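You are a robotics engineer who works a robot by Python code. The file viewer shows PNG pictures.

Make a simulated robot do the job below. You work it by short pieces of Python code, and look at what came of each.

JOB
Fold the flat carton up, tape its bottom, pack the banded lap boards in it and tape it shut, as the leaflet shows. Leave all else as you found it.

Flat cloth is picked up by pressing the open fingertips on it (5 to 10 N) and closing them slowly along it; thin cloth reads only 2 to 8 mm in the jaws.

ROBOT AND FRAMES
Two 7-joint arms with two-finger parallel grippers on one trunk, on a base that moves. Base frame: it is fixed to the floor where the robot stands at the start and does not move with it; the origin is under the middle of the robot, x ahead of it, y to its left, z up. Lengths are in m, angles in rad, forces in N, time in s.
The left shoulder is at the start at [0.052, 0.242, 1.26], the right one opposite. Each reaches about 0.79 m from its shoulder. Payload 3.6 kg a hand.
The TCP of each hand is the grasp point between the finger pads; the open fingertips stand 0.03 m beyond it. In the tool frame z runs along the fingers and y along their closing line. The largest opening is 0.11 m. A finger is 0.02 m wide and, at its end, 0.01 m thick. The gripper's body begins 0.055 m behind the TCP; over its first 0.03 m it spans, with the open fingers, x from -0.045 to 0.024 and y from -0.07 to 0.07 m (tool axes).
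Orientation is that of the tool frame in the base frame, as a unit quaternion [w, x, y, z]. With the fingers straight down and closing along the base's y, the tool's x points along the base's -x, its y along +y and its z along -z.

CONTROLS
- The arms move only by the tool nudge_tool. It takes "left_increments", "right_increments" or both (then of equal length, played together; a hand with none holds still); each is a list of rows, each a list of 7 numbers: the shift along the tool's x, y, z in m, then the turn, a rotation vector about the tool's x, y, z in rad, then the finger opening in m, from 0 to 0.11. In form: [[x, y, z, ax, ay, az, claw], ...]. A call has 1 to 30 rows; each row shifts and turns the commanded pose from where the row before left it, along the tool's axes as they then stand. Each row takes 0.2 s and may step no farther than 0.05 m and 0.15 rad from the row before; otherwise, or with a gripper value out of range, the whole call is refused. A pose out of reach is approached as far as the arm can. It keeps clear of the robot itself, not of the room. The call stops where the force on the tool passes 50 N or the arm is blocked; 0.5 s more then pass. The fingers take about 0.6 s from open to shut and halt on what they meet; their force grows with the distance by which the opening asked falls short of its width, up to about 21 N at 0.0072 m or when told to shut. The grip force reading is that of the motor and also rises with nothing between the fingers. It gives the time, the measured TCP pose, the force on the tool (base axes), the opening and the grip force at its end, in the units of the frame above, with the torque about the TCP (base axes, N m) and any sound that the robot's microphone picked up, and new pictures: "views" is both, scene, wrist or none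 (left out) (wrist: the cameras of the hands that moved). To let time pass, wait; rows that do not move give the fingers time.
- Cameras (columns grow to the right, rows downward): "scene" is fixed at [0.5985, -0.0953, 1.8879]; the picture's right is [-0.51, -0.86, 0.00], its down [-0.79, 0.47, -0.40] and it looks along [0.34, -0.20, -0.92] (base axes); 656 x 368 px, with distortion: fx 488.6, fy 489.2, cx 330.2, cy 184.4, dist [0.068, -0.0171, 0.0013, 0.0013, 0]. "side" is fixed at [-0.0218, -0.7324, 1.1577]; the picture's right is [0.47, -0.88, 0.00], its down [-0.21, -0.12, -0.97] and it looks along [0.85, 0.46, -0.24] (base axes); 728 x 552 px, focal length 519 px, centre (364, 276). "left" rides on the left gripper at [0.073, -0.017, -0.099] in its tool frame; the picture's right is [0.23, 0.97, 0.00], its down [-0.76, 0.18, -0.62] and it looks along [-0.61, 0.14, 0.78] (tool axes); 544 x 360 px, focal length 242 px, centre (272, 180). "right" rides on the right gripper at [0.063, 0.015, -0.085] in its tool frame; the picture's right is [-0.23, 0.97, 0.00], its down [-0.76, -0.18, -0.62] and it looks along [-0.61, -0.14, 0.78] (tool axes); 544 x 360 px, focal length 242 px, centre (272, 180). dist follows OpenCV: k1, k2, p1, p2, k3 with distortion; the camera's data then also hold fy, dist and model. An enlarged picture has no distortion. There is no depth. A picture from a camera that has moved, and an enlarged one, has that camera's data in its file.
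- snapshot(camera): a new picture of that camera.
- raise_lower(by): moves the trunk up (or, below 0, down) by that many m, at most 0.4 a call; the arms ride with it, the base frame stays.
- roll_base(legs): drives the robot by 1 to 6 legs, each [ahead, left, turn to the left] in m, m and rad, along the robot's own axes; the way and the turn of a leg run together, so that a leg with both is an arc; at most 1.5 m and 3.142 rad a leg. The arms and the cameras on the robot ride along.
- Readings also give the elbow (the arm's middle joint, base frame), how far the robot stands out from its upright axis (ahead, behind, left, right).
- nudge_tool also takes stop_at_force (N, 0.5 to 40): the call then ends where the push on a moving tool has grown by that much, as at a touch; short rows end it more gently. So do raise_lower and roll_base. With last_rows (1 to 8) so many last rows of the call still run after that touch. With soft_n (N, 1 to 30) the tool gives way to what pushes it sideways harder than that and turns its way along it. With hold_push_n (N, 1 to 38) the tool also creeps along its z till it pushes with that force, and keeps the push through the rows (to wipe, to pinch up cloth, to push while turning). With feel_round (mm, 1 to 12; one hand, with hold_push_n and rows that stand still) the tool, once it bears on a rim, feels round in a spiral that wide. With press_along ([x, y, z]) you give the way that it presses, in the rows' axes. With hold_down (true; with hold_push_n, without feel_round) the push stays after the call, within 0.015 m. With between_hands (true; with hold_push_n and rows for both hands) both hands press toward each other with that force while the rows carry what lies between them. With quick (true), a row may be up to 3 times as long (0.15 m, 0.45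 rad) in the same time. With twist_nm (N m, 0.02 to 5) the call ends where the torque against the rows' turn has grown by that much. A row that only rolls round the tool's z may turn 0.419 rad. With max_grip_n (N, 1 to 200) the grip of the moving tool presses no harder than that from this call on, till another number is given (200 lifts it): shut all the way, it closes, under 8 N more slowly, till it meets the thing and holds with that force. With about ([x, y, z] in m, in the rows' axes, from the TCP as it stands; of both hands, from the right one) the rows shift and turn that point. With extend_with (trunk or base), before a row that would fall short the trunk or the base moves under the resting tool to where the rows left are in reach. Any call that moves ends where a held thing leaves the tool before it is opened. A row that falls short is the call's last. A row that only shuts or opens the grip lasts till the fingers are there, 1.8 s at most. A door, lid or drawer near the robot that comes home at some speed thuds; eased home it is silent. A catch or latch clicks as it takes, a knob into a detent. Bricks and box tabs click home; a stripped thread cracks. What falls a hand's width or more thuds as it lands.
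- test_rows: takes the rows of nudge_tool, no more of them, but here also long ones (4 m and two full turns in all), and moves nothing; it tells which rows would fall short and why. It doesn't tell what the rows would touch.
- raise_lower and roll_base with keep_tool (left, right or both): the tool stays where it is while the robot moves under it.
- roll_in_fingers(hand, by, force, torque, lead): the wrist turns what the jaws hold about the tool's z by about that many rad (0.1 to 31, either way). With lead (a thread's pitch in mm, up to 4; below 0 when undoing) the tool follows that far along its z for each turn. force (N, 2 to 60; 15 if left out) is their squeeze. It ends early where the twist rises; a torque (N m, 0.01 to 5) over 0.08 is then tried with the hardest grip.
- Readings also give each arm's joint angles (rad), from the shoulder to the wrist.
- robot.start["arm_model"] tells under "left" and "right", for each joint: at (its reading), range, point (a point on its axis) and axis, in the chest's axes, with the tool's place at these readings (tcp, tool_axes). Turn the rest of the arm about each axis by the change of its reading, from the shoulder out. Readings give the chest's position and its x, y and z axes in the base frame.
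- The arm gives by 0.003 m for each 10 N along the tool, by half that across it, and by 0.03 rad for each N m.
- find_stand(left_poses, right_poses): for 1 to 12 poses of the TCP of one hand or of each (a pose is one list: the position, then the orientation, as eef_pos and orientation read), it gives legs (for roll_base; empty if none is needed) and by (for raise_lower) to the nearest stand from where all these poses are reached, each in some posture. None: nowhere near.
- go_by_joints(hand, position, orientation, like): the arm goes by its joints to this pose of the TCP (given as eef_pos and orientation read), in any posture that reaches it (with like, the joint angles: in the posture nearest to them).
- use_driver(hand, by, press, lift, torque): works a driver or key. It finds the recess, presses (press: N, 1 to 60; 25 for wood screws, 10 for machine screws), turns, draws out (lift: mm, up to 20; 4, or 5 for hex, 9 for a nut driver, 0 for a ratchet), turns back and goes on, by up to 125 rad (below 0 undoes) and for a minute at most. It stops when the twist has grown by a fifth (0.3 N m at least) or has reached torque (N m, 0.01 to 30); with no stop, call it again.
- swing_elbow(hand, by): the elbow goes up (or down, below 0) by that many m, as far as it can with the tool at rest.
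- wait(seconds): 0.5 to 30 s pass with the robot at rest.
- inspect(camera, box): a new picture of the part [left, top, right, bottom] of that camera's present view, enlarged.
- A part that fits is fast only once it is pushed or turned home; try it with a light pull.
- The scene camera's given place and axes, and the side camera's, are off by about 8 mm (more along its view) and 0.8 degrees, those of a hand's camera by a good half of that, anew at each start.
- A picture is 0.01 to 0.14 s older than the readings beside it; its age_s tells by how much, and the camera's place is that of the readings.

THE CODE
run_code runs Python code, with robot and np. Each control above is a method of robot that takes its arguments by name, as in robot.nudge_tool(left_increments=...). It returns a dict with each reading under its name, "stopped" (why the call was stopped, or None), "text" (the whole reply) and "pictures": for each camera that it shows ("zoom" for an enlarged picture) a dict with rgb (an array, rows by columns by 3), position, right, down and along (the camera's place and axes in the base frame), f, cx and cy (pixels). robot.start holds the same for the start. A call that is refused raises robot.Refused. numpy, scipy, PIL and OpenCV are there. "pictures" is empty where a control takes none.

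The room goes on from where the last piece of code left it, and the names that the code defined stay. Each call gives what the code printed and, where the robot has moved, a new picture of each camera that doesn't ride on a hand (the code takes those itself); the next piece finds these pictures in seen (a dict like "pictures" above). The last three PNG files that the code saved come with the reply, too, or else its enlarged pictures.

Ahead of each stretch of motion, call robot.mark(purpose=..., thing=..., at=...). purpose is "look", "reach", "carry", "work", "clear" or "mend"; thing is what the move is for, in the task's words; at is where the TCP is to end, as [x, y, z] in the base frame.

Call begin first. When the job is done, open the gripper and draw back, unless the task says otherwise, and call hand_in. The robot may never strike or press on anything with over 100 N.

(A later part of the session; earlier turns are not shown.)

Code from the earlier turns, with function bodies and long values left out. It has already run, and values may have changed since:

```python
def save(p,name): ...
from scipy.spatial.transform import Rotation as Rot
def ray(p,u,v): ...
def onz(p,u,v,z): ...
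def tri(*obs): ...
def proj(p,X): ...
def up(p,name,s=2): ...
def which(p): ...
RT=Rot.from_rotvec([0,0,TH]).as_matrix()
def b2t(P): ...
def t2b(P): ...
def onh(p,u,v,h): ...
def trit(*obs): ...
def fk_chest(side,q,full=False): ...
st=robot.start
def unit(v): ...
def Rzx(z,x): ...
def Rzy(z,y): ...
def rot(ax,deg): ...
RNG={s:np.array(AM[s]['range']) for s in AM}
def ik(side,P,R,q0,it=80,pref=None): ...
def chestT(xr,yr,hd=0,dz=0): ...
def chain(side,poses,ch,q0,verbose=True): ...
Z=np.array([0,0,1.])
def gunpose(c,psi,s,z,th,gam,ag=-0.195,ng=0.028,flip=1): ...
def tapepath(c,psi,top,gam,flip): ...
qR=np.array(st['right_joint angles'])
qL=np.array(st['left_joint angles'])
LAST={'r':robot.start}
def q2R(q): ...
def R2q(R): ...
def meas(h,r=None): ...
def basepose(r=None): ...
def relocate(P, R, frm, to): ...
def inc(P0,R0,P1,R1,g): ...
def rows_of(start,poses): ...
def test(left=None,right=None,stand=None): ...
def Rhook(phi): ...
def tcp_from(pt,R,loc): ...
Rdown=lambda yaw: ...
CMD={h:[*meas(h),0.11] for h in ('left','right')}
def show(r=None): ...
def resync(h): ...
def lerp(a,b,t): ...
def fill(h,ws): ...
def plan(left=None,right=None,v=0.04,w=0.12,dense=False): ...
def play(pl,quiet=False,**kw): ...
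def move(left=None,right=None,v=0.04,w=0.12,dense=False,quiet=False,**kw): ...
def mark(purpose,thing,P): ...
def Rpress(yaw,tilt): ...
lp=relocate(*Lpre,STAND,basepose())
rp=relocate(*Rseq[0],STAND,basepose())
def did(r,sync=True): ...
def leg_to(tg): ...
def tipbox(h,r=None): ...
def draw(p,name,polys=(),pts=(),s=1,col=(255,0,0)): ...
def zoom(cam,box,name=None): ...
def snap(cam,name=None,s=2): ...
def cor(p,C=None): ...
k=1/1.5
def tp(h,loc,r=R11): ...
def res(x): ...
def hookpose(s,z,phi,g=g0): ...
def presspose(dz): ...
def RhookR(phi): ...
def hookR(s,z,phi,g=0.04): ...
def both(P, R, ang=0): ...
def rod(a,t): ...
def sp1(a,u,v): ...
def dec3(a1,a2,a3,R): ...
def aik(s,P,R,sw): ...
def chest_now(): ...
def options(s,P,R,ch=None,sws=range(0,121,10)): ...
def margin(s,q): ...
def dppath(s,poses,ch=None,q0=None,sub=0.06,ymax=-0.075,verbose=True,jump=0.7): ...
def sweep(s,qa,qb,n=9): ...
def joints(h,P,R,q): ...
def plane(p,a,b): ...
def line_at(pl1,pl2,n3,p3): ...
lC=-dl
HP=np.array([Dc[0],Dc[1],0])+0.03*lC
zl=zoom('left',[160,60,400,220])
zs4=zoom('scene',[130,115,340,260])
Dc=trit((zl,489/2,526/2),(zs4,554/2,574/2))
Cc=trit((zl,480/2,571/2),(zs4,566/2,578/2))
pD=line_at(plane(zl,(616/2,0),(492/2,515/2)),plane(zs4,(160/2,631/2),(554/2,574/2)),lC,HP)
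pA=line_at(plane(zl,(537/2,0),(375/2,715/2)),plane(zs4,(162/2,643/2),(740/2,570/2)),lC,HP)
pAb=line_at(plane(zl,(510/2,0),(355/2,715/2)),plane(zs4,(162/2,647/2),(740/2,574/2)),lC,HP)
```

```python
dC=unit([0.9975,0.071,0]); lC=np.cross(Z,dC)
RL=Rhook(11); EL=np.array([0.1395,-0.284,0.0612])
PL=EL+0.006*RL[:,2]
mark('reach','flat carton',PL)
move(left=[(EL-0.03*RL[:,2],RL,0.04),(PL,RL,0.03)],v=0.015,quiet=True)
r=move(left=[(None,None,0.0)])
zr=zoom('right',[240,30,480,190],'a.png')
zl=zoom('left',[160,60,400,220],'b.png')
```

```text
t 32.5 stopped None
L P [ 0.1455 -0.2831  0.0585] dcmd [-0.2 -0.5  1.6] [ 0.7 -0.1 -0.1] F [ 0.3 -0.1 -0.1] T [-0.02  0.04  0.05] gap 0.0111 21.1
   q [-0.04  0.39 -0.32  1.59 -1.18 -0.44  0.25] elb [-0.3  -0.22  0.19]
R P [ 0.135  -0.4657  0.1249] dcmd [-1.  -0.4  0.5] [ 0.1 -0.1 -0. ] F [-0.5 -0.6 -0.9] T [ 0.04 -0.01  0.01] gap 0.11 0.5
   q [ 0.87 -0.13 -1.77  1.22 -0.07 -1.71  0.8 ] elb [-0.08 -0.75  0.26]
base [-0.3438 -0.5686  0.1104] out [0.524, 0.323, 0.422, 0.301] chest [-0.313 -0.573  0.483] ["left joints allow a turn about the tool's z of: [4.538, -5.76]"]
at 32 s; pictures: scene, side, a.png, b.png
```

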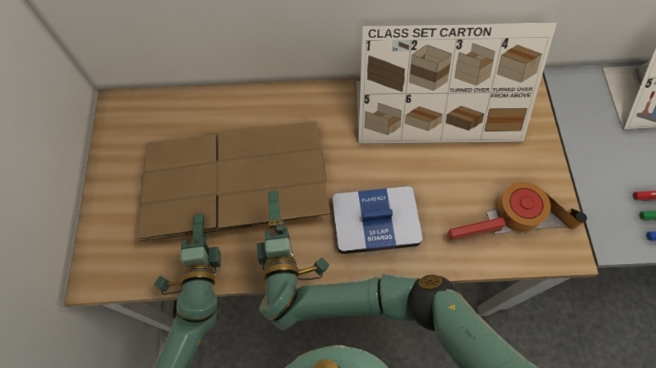

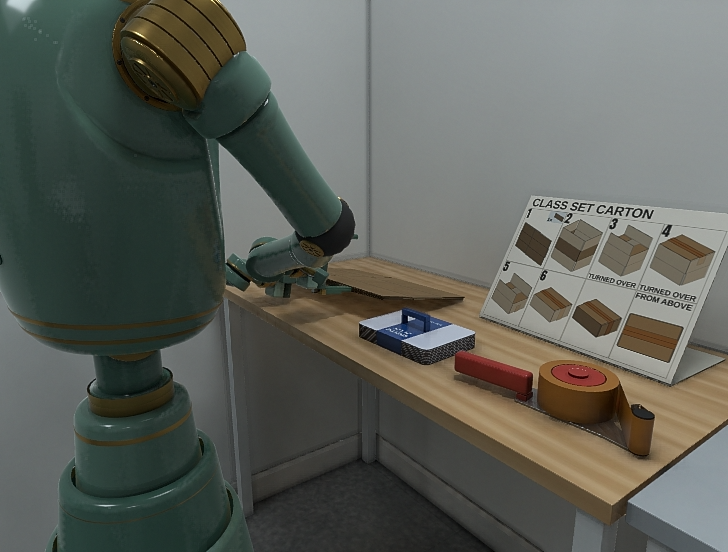

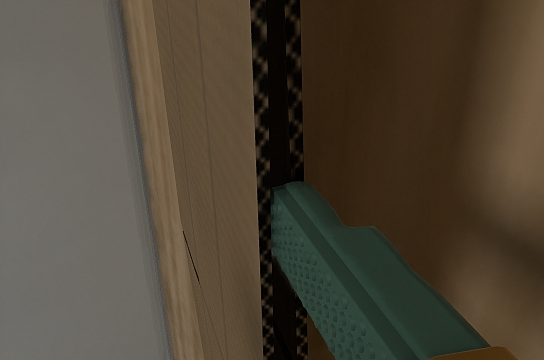

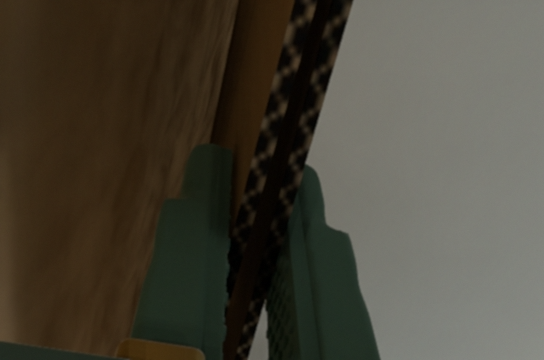

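```python
mark('work','flat carton',hookR(0.019,0.084,10,0.11)[0])
r=move(right=[hookR(0.0155,0.073,10,0.11),hookR(0.019,0.084,10,0.11)],v=0.005,w=0.06)
zr=zoom('right',[240,30,480,190],'a.png')
za=zoom('side',[300,255,470,325],'b.png')
```

```text
t 33.9 stopped None
L P [ 0.1455 -0.2842  0.0617] dcmd [-0.2  0.7 -1.6] [ 1.1  0.1 -0.4] F [ 0.8 -0.2  3.1] T [-0.29 -0.16  0.11] gap 0.0111 20.7
   q [-0.04  0.39 -0.32  1.59 -1.18 -0.44  0.26] elb [-0.3  -0.22  0.19]
R P [ 0.1397 -0.4645  0.1416] dcmd [ 0.2 -1.2  1.8] [ 0.2 -0.3  0.2] F [-0.8  0.6 -2.9] T [0.   0.13 0.02] gap 0.11 0.4
   q [ 0.91 -0.12 -1.76  1.27 -0.02 -1.74  0.78] elb [-0.07 -0.75  0.27]
base [-0.3438 -0.5686  0.1104] out [0.527, 0.323, 0.421, 0.301] chest [-0.313 -0.573  0.483] ["right joints allow a turn about the tool's z of: [2.618, -4.363]"]
at 34 s; pictures: scene, side, a.png, b.png
```

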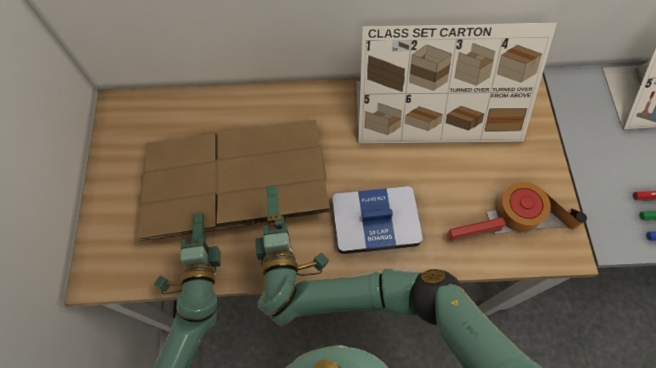

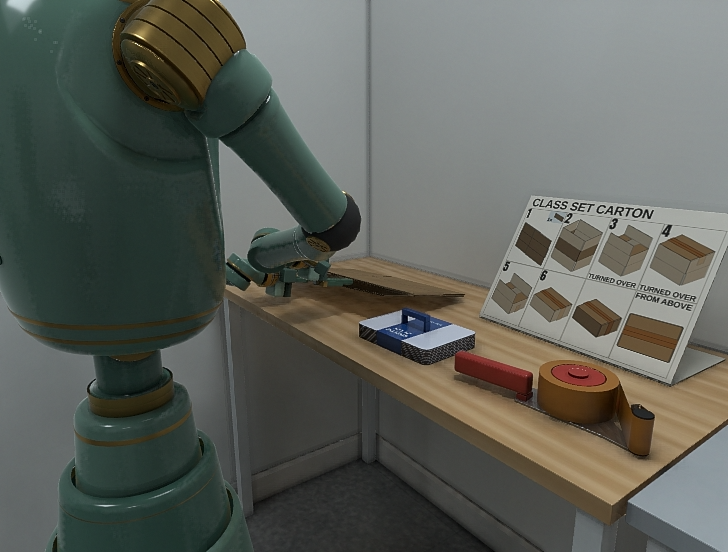

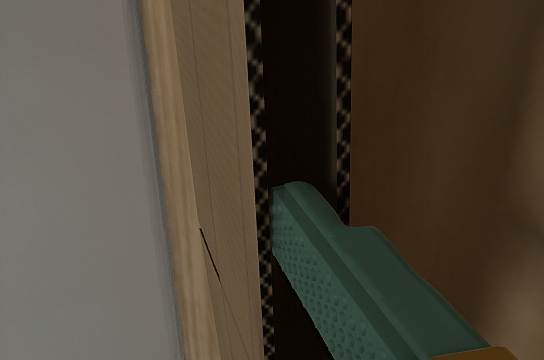

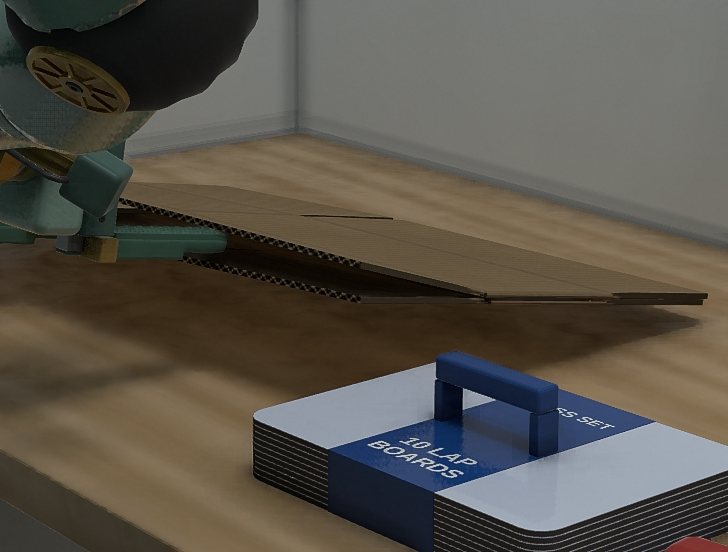

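```python
fin=hookR(0.049,0.0735,19,0.003)
mark('reach','flat carton',fin[0])
r=move(right=[hookR(0.034,0.079,17,0.11),hookR(0.049,0.0735,19,0.11),hookR(0.049,0.0735,19,0.016),(fin[0],fin[1],0.0)],v=[0.008,0.008,0.007,0.007],w=0.06)
r=move(right=[(None,None,0.0)],quiet=True);show()
zr=zoom('right',[150,30,420,210],'a.png')
zl=zoom('left',[160,60,400,220],'b.png')
za=zoom('side',[300,255,470,325],'c.png')
```

```text
t 37.2 stopped None
L P [ 0.1477 -0.2829  0.0594] dcmd [-2.3 -0.7  0.7] [ 0.6  0.3 -0. ] F [1.8 1.2 2.2] T [-0.15 -0.22  0.08] gap 0.0112 21.3
   q [-0.04  0.39 -0.32  1.58 -1.2  -0.43  0.27] elb [-0.3  -0.22  0.19]
R P [ 0.1627 -0.4641  0.0821] dcmd [-0.8  0.   2.6] [ 0.4 -0.2 -0.4] F [-0.7 -2.4 -0.5] T [-0.18 -0.03  0.15] gap 0.003 21.4
   q [ 0.91 -0.18 -1.79  1.03  0.03 -1.48  0.74] elb [-0.08 -0.73  0.28]
base [-0.3438 -0.5686  0.1104] out [0.541, 0.323, 0.421, 0.304] chest [-0.313 -0.573  0.483] ["right joints allow a turn about the tool's z of: [2.443, -4.189]"]
t 37.5 stopped None
L P [ 0.1475 -0.2833  0.0594] dcmd [-2.1 -0.3  0.7] [ 0.6  0.3 -0. ] F [2.5 1.3 2.1] T [-0.15 -0.26 -0.04] gap 0.0112 21.3
   q [-0.04  0.39 -0.32  1.59 -1.2  -0.44  0.26] elb [-0.3  -0.22  0.19]
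R P [ 0.1626 -0.4645  0.0817] dcmd [-0.7  0.4  3. ] [ 0.3 -0.4 -0.5] F [-0.7 -2.2 -0.6] T [-0.15  0.05  0.19] gap 0.0029 20.6
   q [ 0.91 -0.18 -1.79  1.03  0.03 -1.48  0.74] elb [-0.08 -0.73  0.27]
base [-0.3438 -0.5686  0.1104] out [0.541, 0.323, 0.421, 0.304] chest [-0.313 -0.573  0.483] ["right joints allow a turn about the tool's z of: [2.443, -4.189]"]
at 38 s; pictures: scene, side, a.png, b.png, c.png
```

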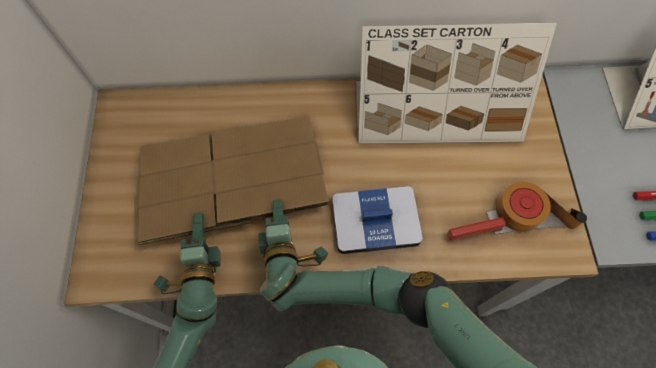

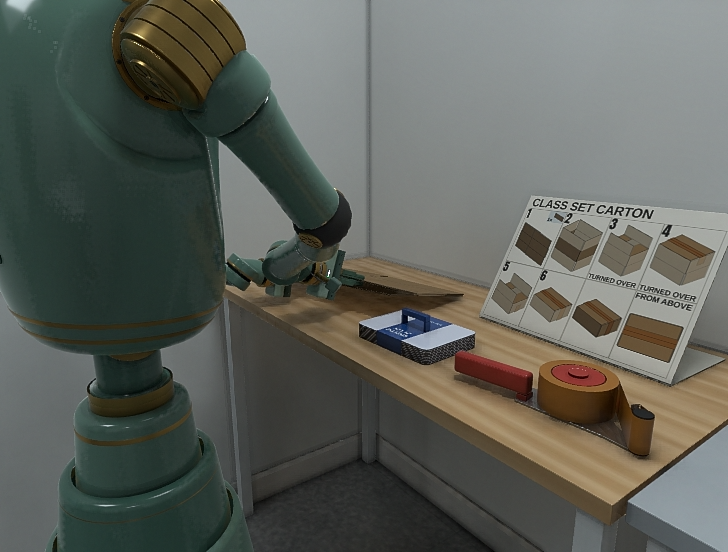

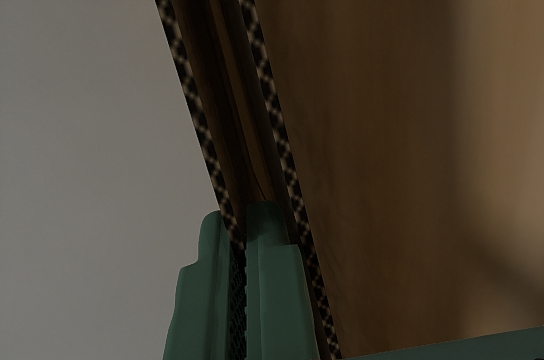

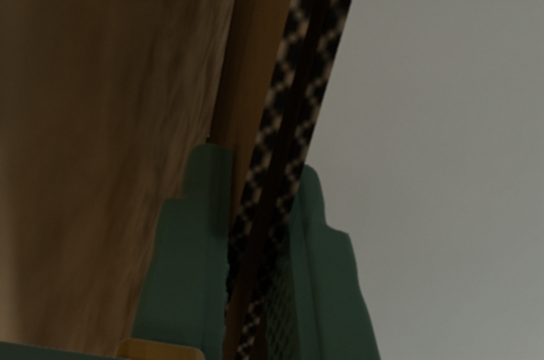

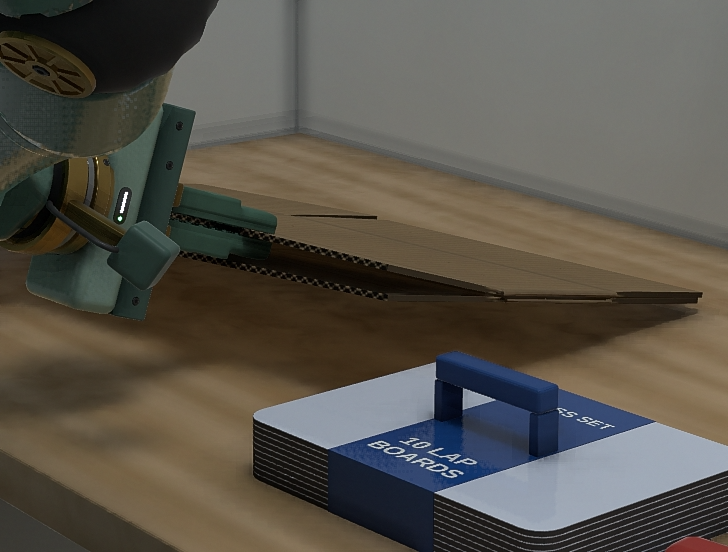

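```python
zs4=zoom('scene',[130,110,340,255]); draw(zs4,'a.png',tipbox('left')+tipbox('right'),s=2)
zl=zoom('left',[160,60,400,220]); up(zl,'b.png',2)
za=zoom('side',[350,262,470,312]); up(za,'c.png',1.5)
```

```text
at 38 s; pictures: a.png, b.png, c.png
```

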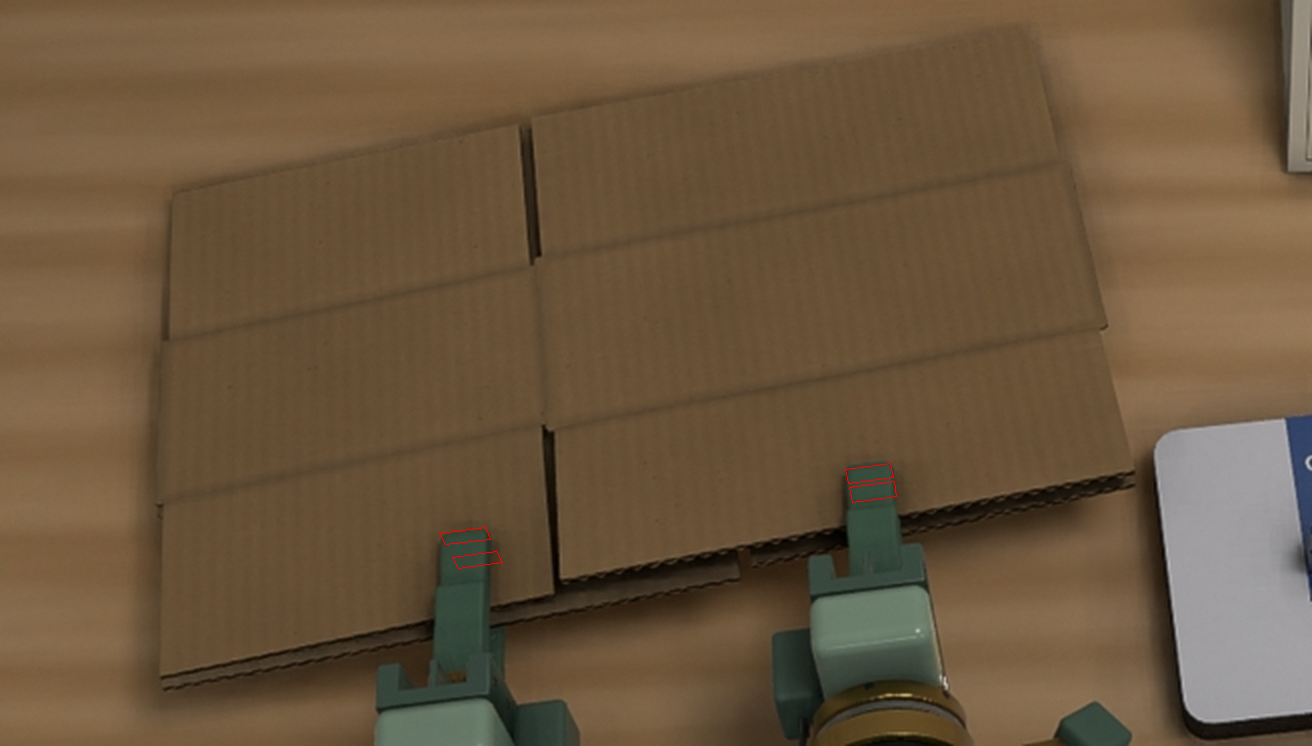

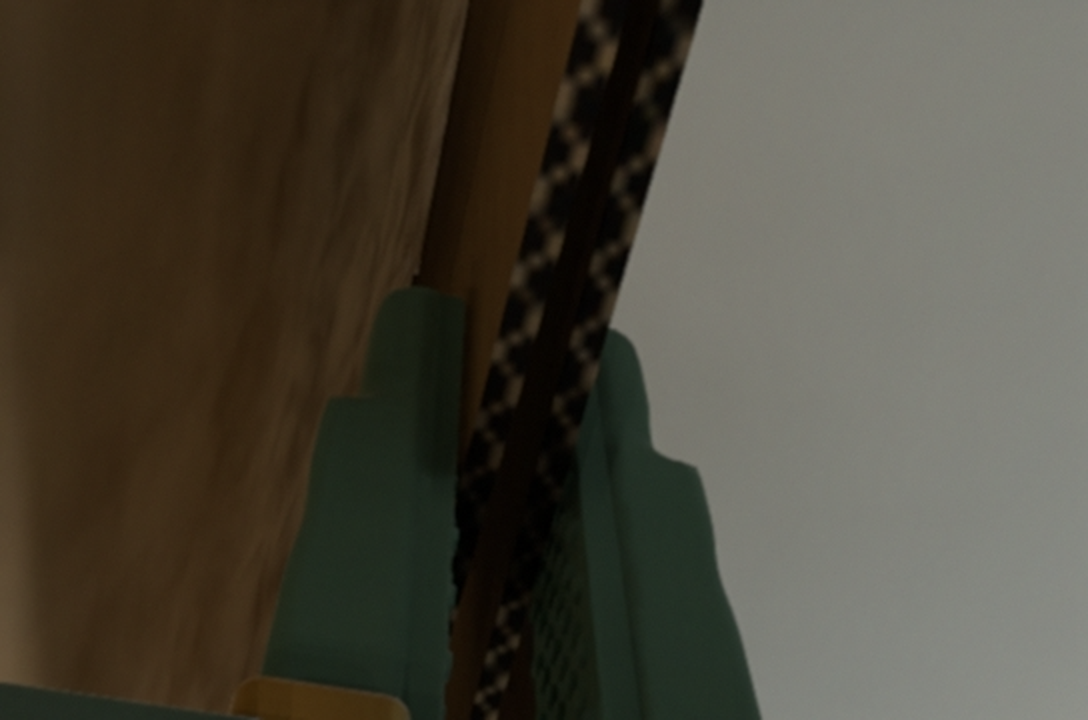

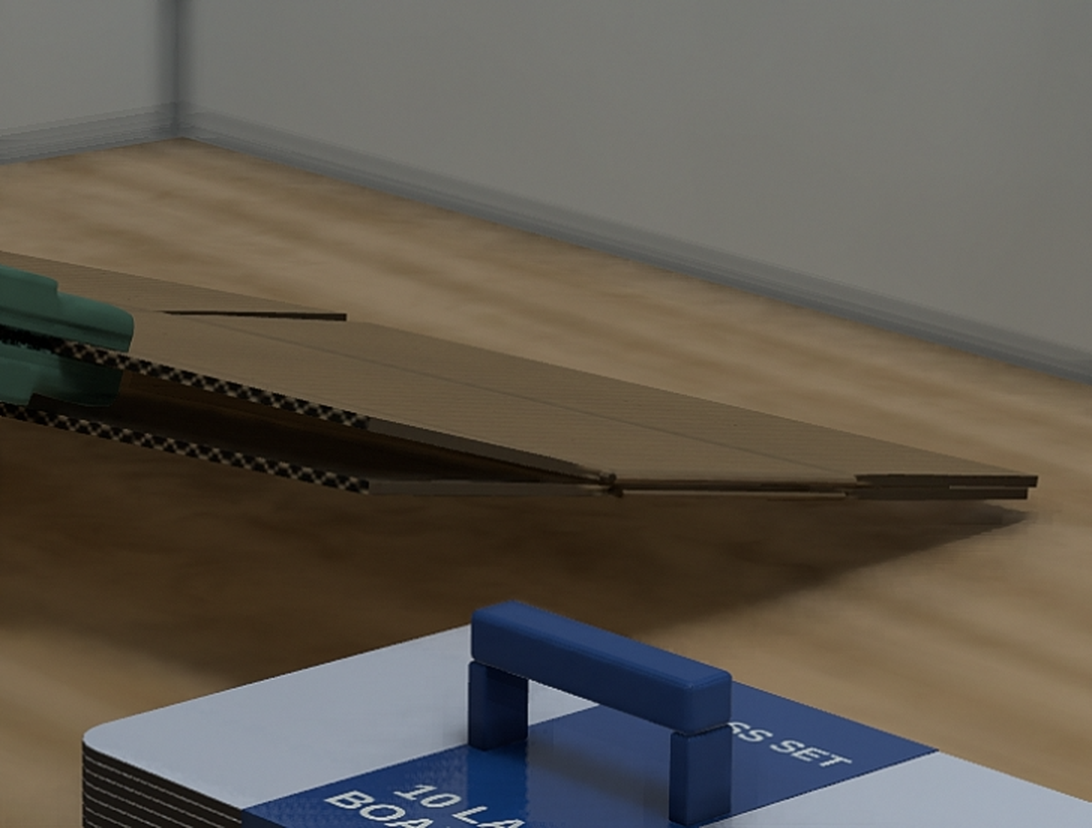

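```python
import itertools,time
t0=time.time()
def chT(xr,yr,hd=0,dz=0):
    Rh=rot(Z,hd); return np.array([xr,yr,0])+Rh@np.array([0.033,0,0])+[0,0,0.483+dz], Rh@rot([0,1,0],5.1)
def tapepath(c,psi,top,gam,flip):
    return [gunpose(c,psi,s,top+z,th,gam,flip=flip) for s,z,th in [(-.145,-.04,98),(-.13,.014,88),(0,.014,75),(.13,.014,55),(.145,-.04,42),(.145,-.04,75)]]
res_=[]
for psi,gam,flip,by,bx in itertools.product((0,20,40,60),(0,30),(1,-1),(0.0,0.12),(0.5,0.57)):
    out=[]
    for top,dz in ((0.195,0.05),):
        o=dppath('right',tapepath((bx,by-1),psi,top,gam,flip),chT(0,-1,0,dz),verbose=False,sub=0.08,ymax=9)
        out.append(None if o is None else (round(o[0],1),round(o[2],2),round(min(np.linalg.norm(x[3]-chT(0,-1,0,dz)[0]) for x in o[1]),2),round(min(x[3][0] for x in o[1]),2),round(min(abs(x[1][5]) for x in o[1]),2)))
    if out[0]: print(psi,gam,flip,by,bx,out)
print(time.time()-t0)
```

```text
40 0 1 0.0 0.5 [(np.float64(1.6), np.float64(0.28), np.float64(0.23), np.float64(0.17), np.float64(0.08))]
40 0 1 0.0 0.57 [(np.float64(1.9), np.float64(0.45), np.float64(0.29), np.float64(0.24), np.float64(0.32))]
40 0 1 0.12 0.5 [(np.float64(1.6), np.float64(0.14), np.float64(0.26), np.float64(0.17), np.float64(0.14))]
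40 0 1 0.12 0.57 [(np.float64(1.7), np.float64(0.16), np.float64(0.31), np.float64(0.24), np.float64(0.12))]
40 0 -1 0.0 0.5 [(np.float64(1.6), np.float64(0.28), np.float64(0.23), np.float64(0.17), np.float64(0.08))]
40 0 -1 0.0 0.57 [(np.float64(1.9), np.float64(0.45), np.float64(0.29), np.float64(0.24), np.float64(0.32))]
40 0 -1 0.12 0.5 [(np.float64(1.5), np.float64(0.15), np.float64(0.26), np.float64(0.17), np.float64(0.15))]
40 0 -1 0.12 0.57 [(np.float64(1.7), np.float64(0.16), np.float64(0.31), np.float64(0.24), np.float64(0.12))]
40 30 -1 0.0 0.5 [(np.float64(1.9), np.float64(0.25), np.float64(0.17), np.float64(0.13), np.float64(1.31))]
40 30 -1 0.0 0.57 [(np.float64(2.0), np.float64(0.3), np.float64(0.24), np.float64(0.2), np.float64(1.25))]
60 0 1 0.0 0.5 [(np.float64(1.5), np.float64(0.19), np.float64(0.26), np.float64(0.2), np.float64(0.23))]
60 0 1 0.0 0.57 [(np.float64(1.4), np.float64(0.19), np.float64(0.32), np.float64(0.27), np.float64(0.07))]
60 0 -1 0.0 0.5 [(np.float64(1.5), np.float64(0.19), np.float64(0.26), np.float64(0.2), np.float64(0.23))]
60 0 -1 0.0 0.57 [(np.float64(1.4), np.float64(0.19), np.float64(0.32), np.float64(0.27), np.float64(0.07))]
11.483258247375488
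at 38 s; pictures: none, as the robot has not moved
```

```python
Cnr=trit((zs4,1134/2,471/2),(za,369*k,418*k)); Ccr=trit((zs4,1101/2,332/2),(za,585*k,469*k)); Cfr=trit((zs4,1031/2,25/2),(za,1037*k,476*k)); Cf2=trit((zs4,1057/2,162/2),(za,858*k,476*k))
Bnr=trit((zs4,1133/2,483/2),(za,369*k,481*k)); Cfl=trit((zs4,532/2,118/2),(za,346*k,319*k))
for n,v in (('Cnr',Cnr),('Ccr',Ccr),('Cf2',Cf2),('Cfr',Cfr),('Bnr',Bnr),('Cfl',Cfl)): print(n,v)
ax=unit(Cfr[0]-Ccr[0]); lf=unit(Cfl[0]-Cfr[0]); fl=unit(Ccr[0]-Cnr[0])
print('axis',ax,'left',lf,'flap',fl,np.degrees(np.arccos(ax@fl)),np.linalg.norm(Ccr[0]-Cnr[0]))
for h in ('left','right'):
    P,R=meas(h); print(h,P,'\n',R)
P,R=meas('right'); print('right depth',(P+0.03*R[:,2]-Cnr[0])@fl,'from right end',(P-Cnr[0])@lf)
```

```text
Cnr (array([ 0.1855, -0.5793,  0.0827]), [0.0003, 0.0003])
Ccr (array([ 0.2655, -0.5681,  0.0541]), [0.0008, 0.0008])
Cf2 (array([ 0.3719, -0.5534,  0.0293]), [0.0023, 0.0023])
Cfr (array([ 0.4574, -0.5421,  0.0129]), [0.0007, 0.0007])
Bnr (array([ 0.1859, -0.5789,  0.067 ]), [0.0003, 0.0003])
Cfl (array([ 0.4152, -0.29  ,  0.0147]), [0.0027, 0.0027])
axis [ 0.9693  0.1312 -0.208 ] left [-0.165   0.9863  0.0069] flap [ 0.9336  0.1312 -0.3335] 7.482709305335597 0.0856945148209228
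left [ 0.1475 -0.2833  0.0594] 
 [[-0.0717  0.1855  0.98  ]
 [ 0.9974  0.0233  0.0685]
 [-0.0101  0.9824 -0.1867]]
right [ 0.1626 -0.4645  0.0817] 
 [[ 0.0792 -0.3317  0.94  ]
 [-0.9969 -0.0307  0.0731]
 [ 0.0046 -0.9429 -0.3331]]
right depth 0.023985741468493364 from right end 0.11700940535726126
at 38 s; pictures: none, as the robot has not moved
```

```python
ez=unit([0.969,0.135,-0.205]); el=np.array([-0.142,0.99,0.005]); el=unit(el-ez*(el@ez)); K0=np.c_[ez,el,np.cross(ez,el)]
PRm,RRm=meas('right'); PLm,RLm=meas('left')
O0=Ccr[0]+0.002*ez-0.0015*K0[:,2]; O0=O0+el*((PRm-O0)@el)
print('O0',O0,'R in K',K0.T@(PRm-O0),'L in K',K0.T@(PLm-O0))
def inK(P,R,O,K): return K.T@(np.array(P)-O),K.T@R
def fromK(pr,O,K): return O+K@pr[0],K@pr[1]
gR=inK(*CMD['right'][:2],O0,K0); gL=inK(*CMD['left'][:2],O0,K0)
def Kof(yaw,pitch): return rot(Z,yaw)@rot([0,1,0],pitch)
def bent(g,b): M=rot([0,1,0],b); return (M@g[0],M@g[1])
O1=np.array([0.125,-0.465,0.199]); K1=Kof(-45,90)
def standup(t):
    p=12+78*t; yaw=8-53*t**1.5
    K=Kof(yaw,p); Kc=Kof(8,12).T@K0; K=K@Rot.from_rotvec((1-t)*Rot.from_matrix(Kc).as_rotvec()).as_matrix()
    O=O0*(1-t)+O1*t; O[2]=0.193*np.sin(np.radians(p))+(O0[2]-0.193*np.sin(np.radians(12)))*(1-t)+0.006*t+0.045*np.sin(np.pi*t)**0.8*(t<1)
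    O[1]+=0.015*np.sin(np.pi*t)
    return O,K
ts=np.linspace(0,1,41)[1:]
SL=[fromK(gL,*standup(t)) for t in ts]; SR=[fromK(bent(gR,12*min(1,t*1.3)),*standup(t)) for t in ts]
for t in ts[3::4]:
    O,K=standup(t); print(round(t,2),np.round(O,3),'far right',np.round(O+K@[0.193,-0.12,0],3),'far left',np.round(O+K@[0.193,0.32,0],3))
def tube(c,alpha,th,sA,sC,zc,bA=0,bC=0,Wd=0.18,Ld=0.26):
    eA=rot(Z,alpha)@[1,0,0]; eD=rot(Z,alpha+th)@[1,0,0]; n=np.cross(Z,eA)
    PAD=np.array([c[0],c[1],zc])-0.5*Ld*eA-0.5*Wd*eD; K=np.c_[-Z,-eA,n]
    return (PAD+sA*eA-0.0015*n,K),(PAD+Wd*eD+sC*eA+0.0015*n,K)
gA0=(np.array([-0.083,0,0]),np.c_[[0,1,0],[0,0,1],[1,0,0]].astype(float))
OL=[];OR=[]
for c,al,th in [((0.2,-0.39),-135,2),((0.2,-0.40),-160,30),((0.2,-0.41),-190,60),((0.2,-0.41),-220,90),((0.2,-0.41),-235,115)]:
    a,b=tube(c,al,th,0.195,0.143,0.199); OL.append(fromK(gA0,*a)); OR.append(fromK(bent(gR,12),*b))
test(left=SL[3::4]+OL,right=SR[3::4]+OR)
_=dppath('left',[meas('left')]+SL[9::10]+OL,q0=LAST['r']['left_joint angles']);_=dppath('right',[meas('right')]+SR[9::10]+OR,q0=LAST['r']['right_joint angles'])
```

```text
O0 [ 0.2511 -0.4521  0.0527] R in K [-0.0934 -0.      0.0101] L in K [-0.079   0.1815 -0.0104]
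0.1 [ 0.238 -0.449  0.095] far right [ 0.432 -0.548  0.03 ] far left [ 0.385 -0.111  0.031]
0.2 [ 0.226 -0.446  0.13 ] far right [ 0.403 -0.556  0.041] far left [ 0.379 -0.117  0.042]
0.3 [ 0.213 -0.444  0.16 ] far right [ 0.369 -0.566  0.049] far left [ 0.376 -0.126  0.05 ]
0.4 [ 0.201 -0.443  0.185] far right [ 0.329 -0.576  0.053] far left [ 0.372 -0.138  0.054]
0.5 [ 0.188 -0.444  0.204] far right [ 0.285 -0.584  0.054] far left [ 0.368 -0.152  0.055]
0.6 [ 0.175 -0.446  0.217] far right [ 0.237 -0.589  0.052] far left [ 0.364 -0.168  0.052]
0.7 [ 0.163 -0.449  0.223] far right [ 0.186 -0.589  0.046] far left [ 0.359 -0.185  0.046]
0.8 [ 0.15  -0.454  0.223] far right [ 0.135 -0.584  0.037] far left [ 0.355 -0.202  0.037]
0.9 [ 0.138 -0.459  0.215] far right [ 0.086 -0.57   0.024] far left [ 0.352 -0.22   0.024]
1.0 [ 0.125 -0.465  0.199] far right [ 0.04  -0.55   0.006] far left [ 0.351 -0.239  0.006]
every row is in reach
l 36 [-0.03  0.41 -0.36  1.58 -1.19 -0.47  0.31] m 0.82 elb [-0.3  -0.22  0.19] wr [-0.04 -0.3   0.09]
l 60 [ 0.09  0.87 -0.39  2.11  0.35 -0.97 -0.44] m 0.41 elb [-0.27 -0.1   0.27] wr [-0.02 -0.26  0.28]
l 60 [ 0.52  0.99 -0.4   2.03  1.32 -1.45 -0.74] m 0.48 elb [-0.19 -0.08  0.33] wr [ 0.05 -0.22  0.41]
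l 60 [ 1.1   0.85 -0.77  1.62  1.86 -1.91 -0.87] m 0.89 elb [-0.1  -0.11  0.38] wr [ 0.15 -0.23  0.47]
l 66 [ 1.41  0.49 -1.1   1.06  2.05 -2.21 -1.08] m 0.65 elb [-0.01 -0.21  0.42] wr [ 0.25 -0.32  0.47]
l 72 [ 1.42  0.52 -1.2   1.32  2.08 -2.19 -0.85] m 0.67 elb [-0.02 -0.2   0.43] wr [ 0.21 -0.37  0.47]
l 72 [ 1.4   0.61 -1.18  1.44  2.11 -2.21 -1.24] m 0.65 elb [-0.03 -0.18  0.42] wr [ 0.2  -0.35  0.47]
l 72 [ 1.39  0.66 -1.17  1.45  2.11 -2.21 -1.81] m 0.65 elb [-0.04 -0.16  0.42] wr [ 0.19 -0.33  0.47]
l 66 [ 1.33  0.65 -1.04  1.36  2.08 -2.29 -2.41] m 0.57 elb [-0.04 -0.16  0.41] wr [ 0.21 -0.3   0.47]
l 66 [ 1.32  0.68 -1.03  1.35  2.07 -2.29 -2.72] m 0.29 elb [-0.05 -0.15  0.41] wr [ 0.21 -0.28  0.47]
r 72 [ 0.89 -0.17 -1.76  1.03 -0.01 -1.46  0.71] m 0.23 elb [-0.08 -0.73  0.27] wr [-0.02 -0.48  0.15]
r 72 [ 1.19 -0.2  -1.53  1.35  0.9  -1.96  0.61] m 0.20 elb [-0.03 -0.72  0.35] wr [ 0.01 -0.44  0.34]
r 90 [ 1.59 -0.33 -1.54  1.04  1.74 -2.01  0.67] m 0.07 elb [-0.01 -0.69  0.46] wr [ 0.08 -0.41  0.47]
r 96 [ 1.72 -0.4  -1.57  0.61  2.29 -2.05  0.6 ] m 0.00 elb [-0.02 -0.67  0.5 ] wr [ 0.16 -0.44  0.51]
r 78 [ 1.54 -0.15 -1.36  0.81  2.35 -2.04  0.88] m 0.25 elb [ 0.01 -0.74  0.45] wr [ 0.2  -0.52  0.47]
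r 78 [ 1.54 -0.17 -1.36  0.76  2.35 -2.05  0.85] m 0.23 elb [ 0.01 -0.73  0.45] wr [ 0.21 -0.52  0.47]
r 78 [ 1.5   0.04 -1.36  1.16  2.21 -1.83  1.33] m 0.44 elb [ 0.02 -0.8   0.44] wr [ 0.17 -0.56  0.47]
r 78 [ 1.47  0.17 -1.36  1.48  1.98 -1.68  1.97] m 0.57 elb [ 0.01 -0.84  0.43] wr [ 0.13 -0.57  0.47]
r 90 [ 1.6   0.16 -1.54  1.62  1.82 -1.52  2.62] m 0.38 elb [ 0.02 -0.84  0.46] wr [ 0.08 -0.55  0.47]
r 102 [ 1.74  0.12 -1.71  1.61  1.82 -1.39  2.89] m 0.11 elb [ 0.02 -0.82  0.5 ] wr [ 0.08 -0.54  0.47]
at 38 s; pictures: scene, side
```

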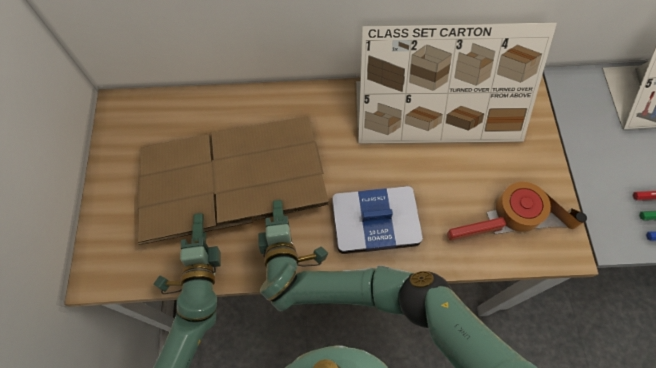

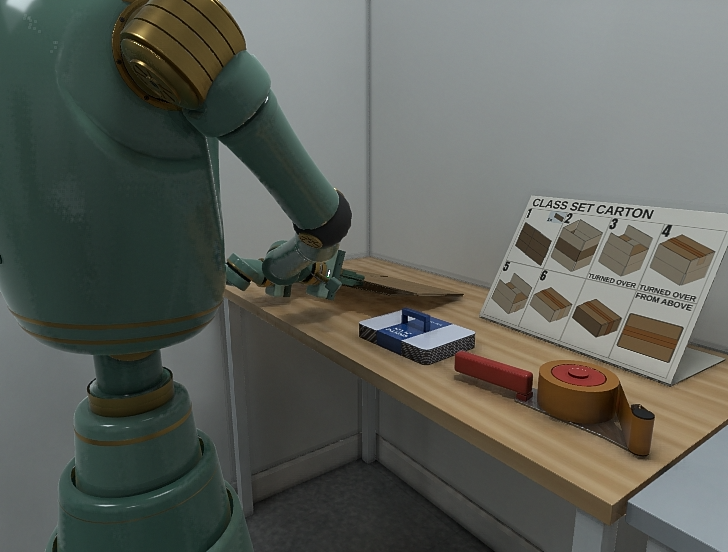

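```python
def simik(s,q0,poses,ch=None,wt=None,sub=0.02):
    cp,cr=ch or chest_now(); q=np.array(q0,float); lo,hi=RNG[s].T; wt=np.ones(7) if wt is None else np.array(wt,float); out=[]
    P,R=fk_chest(s,q); a=(cp+cr@P,cr@R,0)
    for p in poses:
        b=(np.array(p[0]),p[1],0)
        m=int(np.ceil(max(np.linalg.norm(b[0]-a[0])/sub,np.linalg.norm(Rot.from_matrix(a[1].T@b[1]).as_rotvec())/(sub*3),1)))
        for i in range(m):
            P,R,_=lerp(a,b,(i+1)/m); P=cr.T@(P-cp); R=cr.T@R
            for it in range(4):
                p_,r_,pp,axs=fk_chest(s,q,True)
                e=np.r_[P-p_,0.3*Rot.from_matrix(R@r_.T).as_rotvec()]; J=np.vstack([np.cross(axs,p_-pp).T,0.3*axs.T])
                w_=wt*np.clip(np.minimum(q-lo,hi-q)/0.2,0.02,1)
                dq=w_*(J.T@np.linalg.solve((J*w_)@J.T+1e-5*np.eye(6),e)); n=np.abs(dq).max()
                q=np.clip(q+dq*min(1,0.2/max(n,1e-9)),lo,hi)
        p_,r_,pp,axs=fk_chest(s,q,True); a=b
        out.append((q.copy(),cp+cr@pp[3],cp+cr@pp[5],np.linalg.norm(P-p_)+0.3*np.linalg.norm(Rot.from_matrix(R@r_.T).as_rotvec())))
    return out
def showsim(s,poses,q0=None,ch=None):
    o=simik(s,LAST['r'][s+'_joint angles'] if q0 is None else q0,poses,ch)
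    for q,e,w,er in o: print(s[0],np.round(q,2),'m %.2f'%margin(s,q),'elb',np.round(e,2),'wr',np.round(w,2),'err %.3f'%er)
    return o
ch0=(b2t(st['chest position']),RT.T@np.array(st['chest axes']).T)
print('check of first move (true 0.89 0.99 -1.65 2.11 0.35 -1.4 0.52 / 1.47 0.08 -1.95 1.47 -2.55 1.07 -2.21)')
_=showsim('left',[(lp[0]+[0,0,0.0047],lp[1])],qL,ch0);_=showsim('right',[(rp[0]+[0,0,0.0047],rp[1])],qR,ch0)
def standup(t):
    p=12+78*t; yaw=8-53*t**1.15
    K=Kof(yaw,p); Kc=Kof(8,12).T@K0; K=K@Rot.from_rotvec((1-t)*Rot.from_matrix(Kc).as_rotvec()).as_matrix()
    O=O0*(1-t)+O1*t; O[2]=0.193*np.sin(np.radians(p))+(O0[2]-0.193*np.sin(np.radians(12)))*(1-t)+0.006*t+0.04*abs(np.sin(np.pi*t))**0.7*(t<1)
    O[0]-=0.03*np.sin(np.pi*t**1.5); O[1]-=0.005*np.sin(np.pi*t**1.5)
    return O,K
SL=[fromK(gL,*standup(t)) for t in ts]; SR=[fromK(bent(gR,12*min(1,t*1.3)),*standup(t)) for t in ts]
for t in ts[3::4]:
    O,K=standup(t); print(round(t,2),np.round(O,3),'far right',np.round(O+K@[0.193,-0.12,0],3))
_=showsim('left',SL[4::5]+OL);_=showsim('right',SR[4::5]+OR)
test(left=SL[3::4]+OL,right=SR[3::4]+OR)
```

```text
check of first move (true 0.89 0.99 -1.65 2.11 0.35 -1.4 0.52 / 1.47 0.08 -1.95 1.47 -2.55 1.07 -2.21)
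l [ 0.89  0.99 -1.66  2.1   0.34 -1.38  0.52] m 0.41 elb [-0.84 -0.22  0.34] wr [-0.65 -0.4   0.22] err 0.000
r [ 1.46  0.08 -1.93  1.46 -2.56  1.08 -2.23] m 0.30 elb [-0.37 -0.8   0.41] wr [-0.43 -0.54  0.29] err 0.000
0.1 [ 0.236 -0.454  0.095] far right [ 0.425 -0.56   0.03 ]
0.2 [ 0.218 -0.456  0.128] far right [ 0.388 -0.577  0.039]
0.3 [ 0.198 -0.458  0.157] far right [ 0.344 -0.593  0.045]
0.4 [ 0.179 -0.461  0.181] far right [ 0.296 -0.605  0.049]
0.5 [ 0.161 -0.463  0.199] far right [ 0.245 -0.612  0.049]
0.6 [ 0.146 -0.465  0.212] far right [ 0.195 -0.613  0.047]
0.7 [ 0.134 -0.466  0.22 ] far right [ 0.147 -0.608  0.042]
0.8 [ 0.127 -0.466  0.221] far right [ 0.105 -0.595  0.035]
0.9 [ 0.124 -0.466  0.215] far right [ 0.069 -0.576  0.024]
1.0 [ 0.125 -0.465  0.199] far right [ 0.04  -0.55   0.006]
l [ 0.03  0.74 -0.47  1.92 -0.26 -0.71 -0.19] m 0.59 elb [-0.28 -0.13  0.24] wr [-0.04 -0.27  0.19] err 0.000
l [ 0.21  1.01 -0.57  2.09  0.3  -0.88 -0.32] m 0.43 elb [-0.25 -0.08  0.31] wr [-0.02 -0.25  0.27] err 0.000
l [ 0.47  1.16 -0.68  2.13  0.84 -0.98 -0.53] m 0.39 elb [-0.22 -0.05  0.36] wr [ 0.01 -0.23  0.34] err 0.000
l [ 0.73  1.16 -0.74  2.06  1.32 -1.21 -0.75] m 0.45 elb [-0.19 -0.05  0.38] wr [ 0.04 -0.23  0.4 ] err 0.000
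l [ 0.96  1.05 -0.8   1.91  1.66 -1.52 -0.85] m 0.60 elb [-0.15 -0.07  0.39] wr [ 0.09 -0.23  0.44] err 0.000
l [ 1.16  0.9  -0.89  1.7   1.89 -1.82 -0.89] m 0.81 elb [-0.1 -0.1  0.4] wr [ 0.14 -0.25  0.47] err 0.000
l [ 1.31  0.72 -1.    1.42  2.03 -2.06 -0.95] m 0.81 elb [-0.05 -0.14  0.41] wr [ 0.2  -0.28  0.48] err 0.000
l [ 1.41  0.48 -1.09  1.06  2.05 -2.22 -1.08] m 0.65 elb [-0.01 -0.21  0.42] wr [ 0.25 -0.32  0.47] err 0.000
l [ 1.4   0.52 -1.17  1.32  2.07 -2.22 -0.83] m 0.64 elb [-0.02 -0.2   0.42] wr [ 0.21 -0.37  0.47] err 0.000
l [ 1.34  0.59 -1.09  1.44  2.1  -2.3  -1.2 ] m 0.57 elb [-0.03 -0.18  0.41] wr [ 0.2  -0.35  0.47] err 0.000
l [ 1.27  0.61 -0.98  1.45  2.11 -2.4  -1.72] m 0.47 elb [-0.04 -0.17  0.4 ] wr [ 0.19 -0.33  0.47] err 0.000
l [ 1.22  0.58 -0.83  1.36  2.07 -2.51 -2.3 ] m 0.35 elb [-0.04 -0.18  0.38] wr [ 0.21 -0.3   0.47] err 0.000
l [ 1.18  0.59 -0.75  1.35  2.07 -2.57 -2.58] m 0.29 elb [-0.04 -0.17  0.38] wr [ 0.21 -0.28  0.47] err 0.000
r [ 0.93 -0.15 -1.53  1.31  0.36 -1.78  0.53] m 0.25 elb [-0.07 -0.74  0.28] wr [-0.01 -0.46  0.25] err 0.000
r [ 0.91 -0.25 -1.26  1.37  0.61 -2.11  0.47] m 0.15 elb [-0.07 -0.71  0.29] wr [-0.   -0.43  0.34] err 0.000
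r [ 0.9  -0.4  -1.    1.32  0.82 -2.44  0.54] m 0.00 elb [-0.08 -0.67  0.3 ] wr [ 0.02 -0.42  0.41] err 0.000
r [ 1.13 -0.4  -1.    1.21  1.47 -2.74  0.98] m 0.00 elb [-0.05 -0.67  0.36] wr [ 0.05 -0.42  0.46] err 0.000
r [ 1.27 -0.4  -0.95  1.08  1.86 -2.84  1.21] m 0.01 elb [-0.03 -0.67  0.39] wr [ 0.09 -0.43  0.49] err 0.000
r [ 1.33 -0.39 -0.85  0.95  2.02 -2.84  1.27] m 0.02 elb [-0.02 -0.68  0.41] wr [ 0.13 -0.45  0.51] err 0.000
r [ 1.31 -0.38 -0.7   0.86  2.03 -2.82  1.29] m 0.02 elb [-0.02 -0.68  0.41] wr [ 0.17 -0.48  0.5 ] err 0.000
r [ 1.23 -0.38 -0.48  0.81  1.88 -2.76  1.23] m 0.02 elb [-0.02 -0.69  0.39] wr [ 0.2  -0.52  0.47] err 0.000
r [ 1.25 -0.39 -0.46  0.76  1.82 -2.72  1.17] m 0.01 elb [-0.02 -0.68  0.39] wr [ 0.21 -0.52  0.47] err 0.000
r [ 1.08 -0.27 -0.52  1.16  1.94 -2.78  1.76] m 0.08 elb [-0.03 -0.72  0.34] wr [ 0.17 -0.56  0.47] err 0.000
r [ 0.96 -0.19 -0.59  1.47  1.81 -2.67  2.26] m 0.19 elb [-0.05 -0.74  0.3 ] wr [ 0.13 -0.57  0.47] err 0.000
r [ 0.91 -0.19 -0.7   1.62  1.61 -2.59  2.78] m 0.21 elb [-0.06 -0.74  0.29] wr [ 0.08 -0.55  0.47] err 0.000
r [ 0.91 -0.21 -0.71  1.6   1.51 -2.59  3.  ] m 0.00 elb [-0.06 -0.73  0.29] wr [ 0.08 -0.54  0.47] err 0.000
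every row is in reach
at 38 s; pictures: scene, side
```

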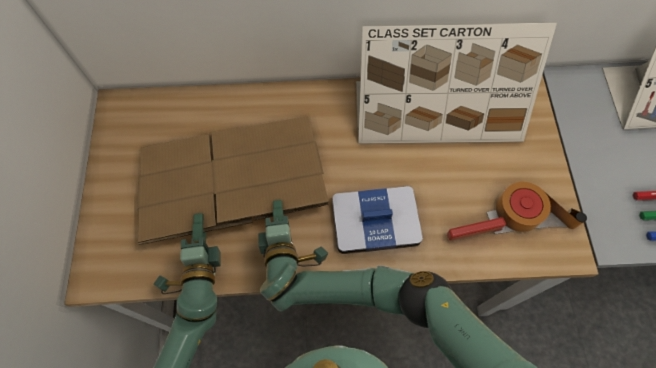

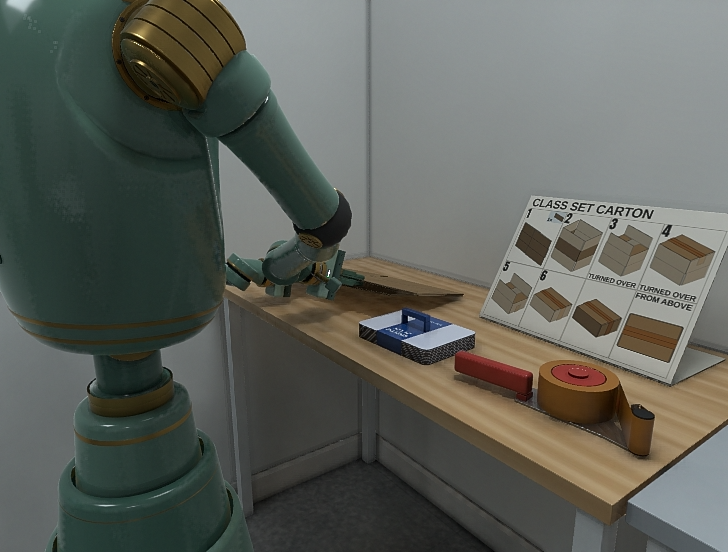

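```python
def mk(yb,zb,xb,ye):
    def standup(t):
        p=12+78*t; yaw=8-53*t**ye
        K=Kof(yaw,p); Kc=Kof(8,12).T@K0; K=K@Rot.from_rotvec((1-t)*Rot.from_matrix(Kc).as_rotvec()).as_matrix()
        O=O0*(1-t)+O1*t; O[2]=0.193*np.sin(np.radians(p))+(O0[2]-0.193*np.sin(np.radians(12)))*(1-t)+0.006*t+zb*abs(np.sin(np.pi*t))**0.7*(t<1)
        O[0]+=xb*np.sin(np.pi*t); O[1]-=yb*np.sin(np.pi*t)**1.5*(t<1)
        return O,K
    return standup
for yb,zb,xb,ye in [(0.06,0.05,0,1.2),(0.08,0.06,0.0,1.5),(0.09,0.06,0.02,1.5),(0.1,0.07,0.02,1.3),(0.1,0.06,0.03,1.8)]:
    su=mk(yb,zb,xb,ye)
    SL=[fromK(gL,*su(t)) for t in ts]; SR=[fromK(bent(gR,12*min(1,t*1.3)),*su(t)) for t in ts]
    oL=simik('left',LAST['r']['left_joint angles'],SL[1::2]); oR=simik('right',LAST['r']['right_joint angles'],SR[1::2])
    clear=9
    for t in ts:
        O,K=su(t)
        for a in np.linspace(-0.09,0.193,12):
            for b in (-0.125,-0.09,-0.06,-0.03):
                p=O+K@[a,b,-0.012]
                if 0.07<p[0]<0.245 and p[1]<-0.58: clear=min(clear,p[2]-(0.062 if (p[1]<-0.645 and 0.14<p[0]<0.18) else 0.031))
    print(yb,zb,xb,ye,'L elb ymax %.3f'%max(o[1][1] for o in oL),'L m %.2f'%min(margin('left',o[0]) for o in oL),'R m %.2f'%min(margin('right',o[0]) for o in oR),'err %.3f'%max(o[3] for o in oR+oL),'boards %.3f'%clear,np.round(oR[-1][0],2),'far x %.2f'%max((su(t)[0]+su(t)[1]@[0.193,0.32,0])[0] for t in ts))
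```

```text
0.06 0.05 0 1.2 L elb ymax -0.093 L m 0.38 R m 0.00 err 0.945 boards -0.016 [ 1.15 -0.4   0.63  2.05 -0.38 -2.86  0.31] far x 0.40
0.08 0.06 0.0 1.5 L elb ymax -0.130 L m 0.30 R m 0.00 err 0.954 boards -0.009 [ 1.15 -0.4   0.63  2.06 -0.4  -2.86  0.31] far x 0.39
0.09 0.06 0.02 1.5 L elb ymax -0.140 L m 0.37 R m 0.00 err 0.954 boards -0.011 [ 1.16 -0.4   0.65  2.08 -0.39 -2.86  0.3 ] far x 0.39
0.1 0.07 0.02 1.3 L elb ymax -0.133 L m 0.38 R m 0.00 err 0.963 boards -0.006 [ 1.16 -0.4   0.63  2.09 -0.4  -2.86  0.31] far x 0.41
0.1 0.06 0.03 1.8 L elb ymax -0.160 L m 0.30 R m 0.02 err 0.000 boards -0.014 [ 1.26 -0.34 -0.6   0.81  1.93 -2.66  1.19] far x 0.39
at 38 s; pictures: none, as the robot has not moved
```

```python
def gLeft(elv,depth,en,yaw):
    # left hand in the carton frame: fingertip 'depth' inside the lower long flap's edge
    R=rot(Z,-yaw)@gA0[1]; tip=np.array([-0.088+depth,elv,en]); return (tip-0.03*R[:,2],R)
print(gL,gR)
for yaw in (4,8,12):
    sL=[fromK(gL,O0,K0),fromK(gLeft(0.18,-0.012,-0.011,4),O0,K0),fromK(gLeft(0.131,-0.012,-0.011,yaw),O0,K0),fromK(gLeft(0.124,0.038,-0.013,yaw),O0,K0)]
    sR=[fromK(bent(gR,14),O0,K0)]*4
    print(yaw); test(left=sL,right=sR)
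_=showsim('left',sL);_=showsim('right',sR[:1])
```

```text
(array([-0.0812,  0.1815, -0.0102]), array([[ 0.0659, -0.015 ,  0.9977],
       [ 0.9978, -0.0088, -0.066 ],
       [ 0.0097,  0.9998,  0.0144]])) (array([-0.0946,  0.0005,  0.0129]), array([[-0.0659, -0.124 ,  0.9901],
       [-0.9978,  0.0179, -0.0642],
       [-0.0097, -0.9921, -0.1249]]))
4
every row is in reach
8
every row is in reach
12
every row is in reach
l [-0.04  0.39 -0.32  1.59 -1.19 -0.44  0.25] m 0.79 elb [-0.3  -0.22  0.19] wr [-0.04 -0.3   0.1 ] err 0.000
l [-0.2   0.42 -0.31  1.76 -1.12 -0.49  0.2 ] m 0.75 elb [-0.35 -0.21  0.2 ] wr [-0.09 -0.3   0.11] err 0.000
l [-0.15  0.43 -0.39  1.74 -1.16 -0.41  0.21] m 0.77 elb [-0.33 -0.21  0.2 ] wr [-0.08 -0.32  0.11] err 0.000
l [ 0.01  0.38 -0.4   1.56 -1.21 -0.35  0.24] m 0.78 elb [-0.29 -0.23  0.19] wr [-0.03 -0.32  0.1 ] err 0.000
r [ 0.99 -0.14 -1.65  1.16  0.34 -1.49  0.48] m 0.26 elb [-0.06 -0.74  0.29] wr [ 0.01 -0.47  0.21] err 0.000
at 38 s; pictures: scene, side
```

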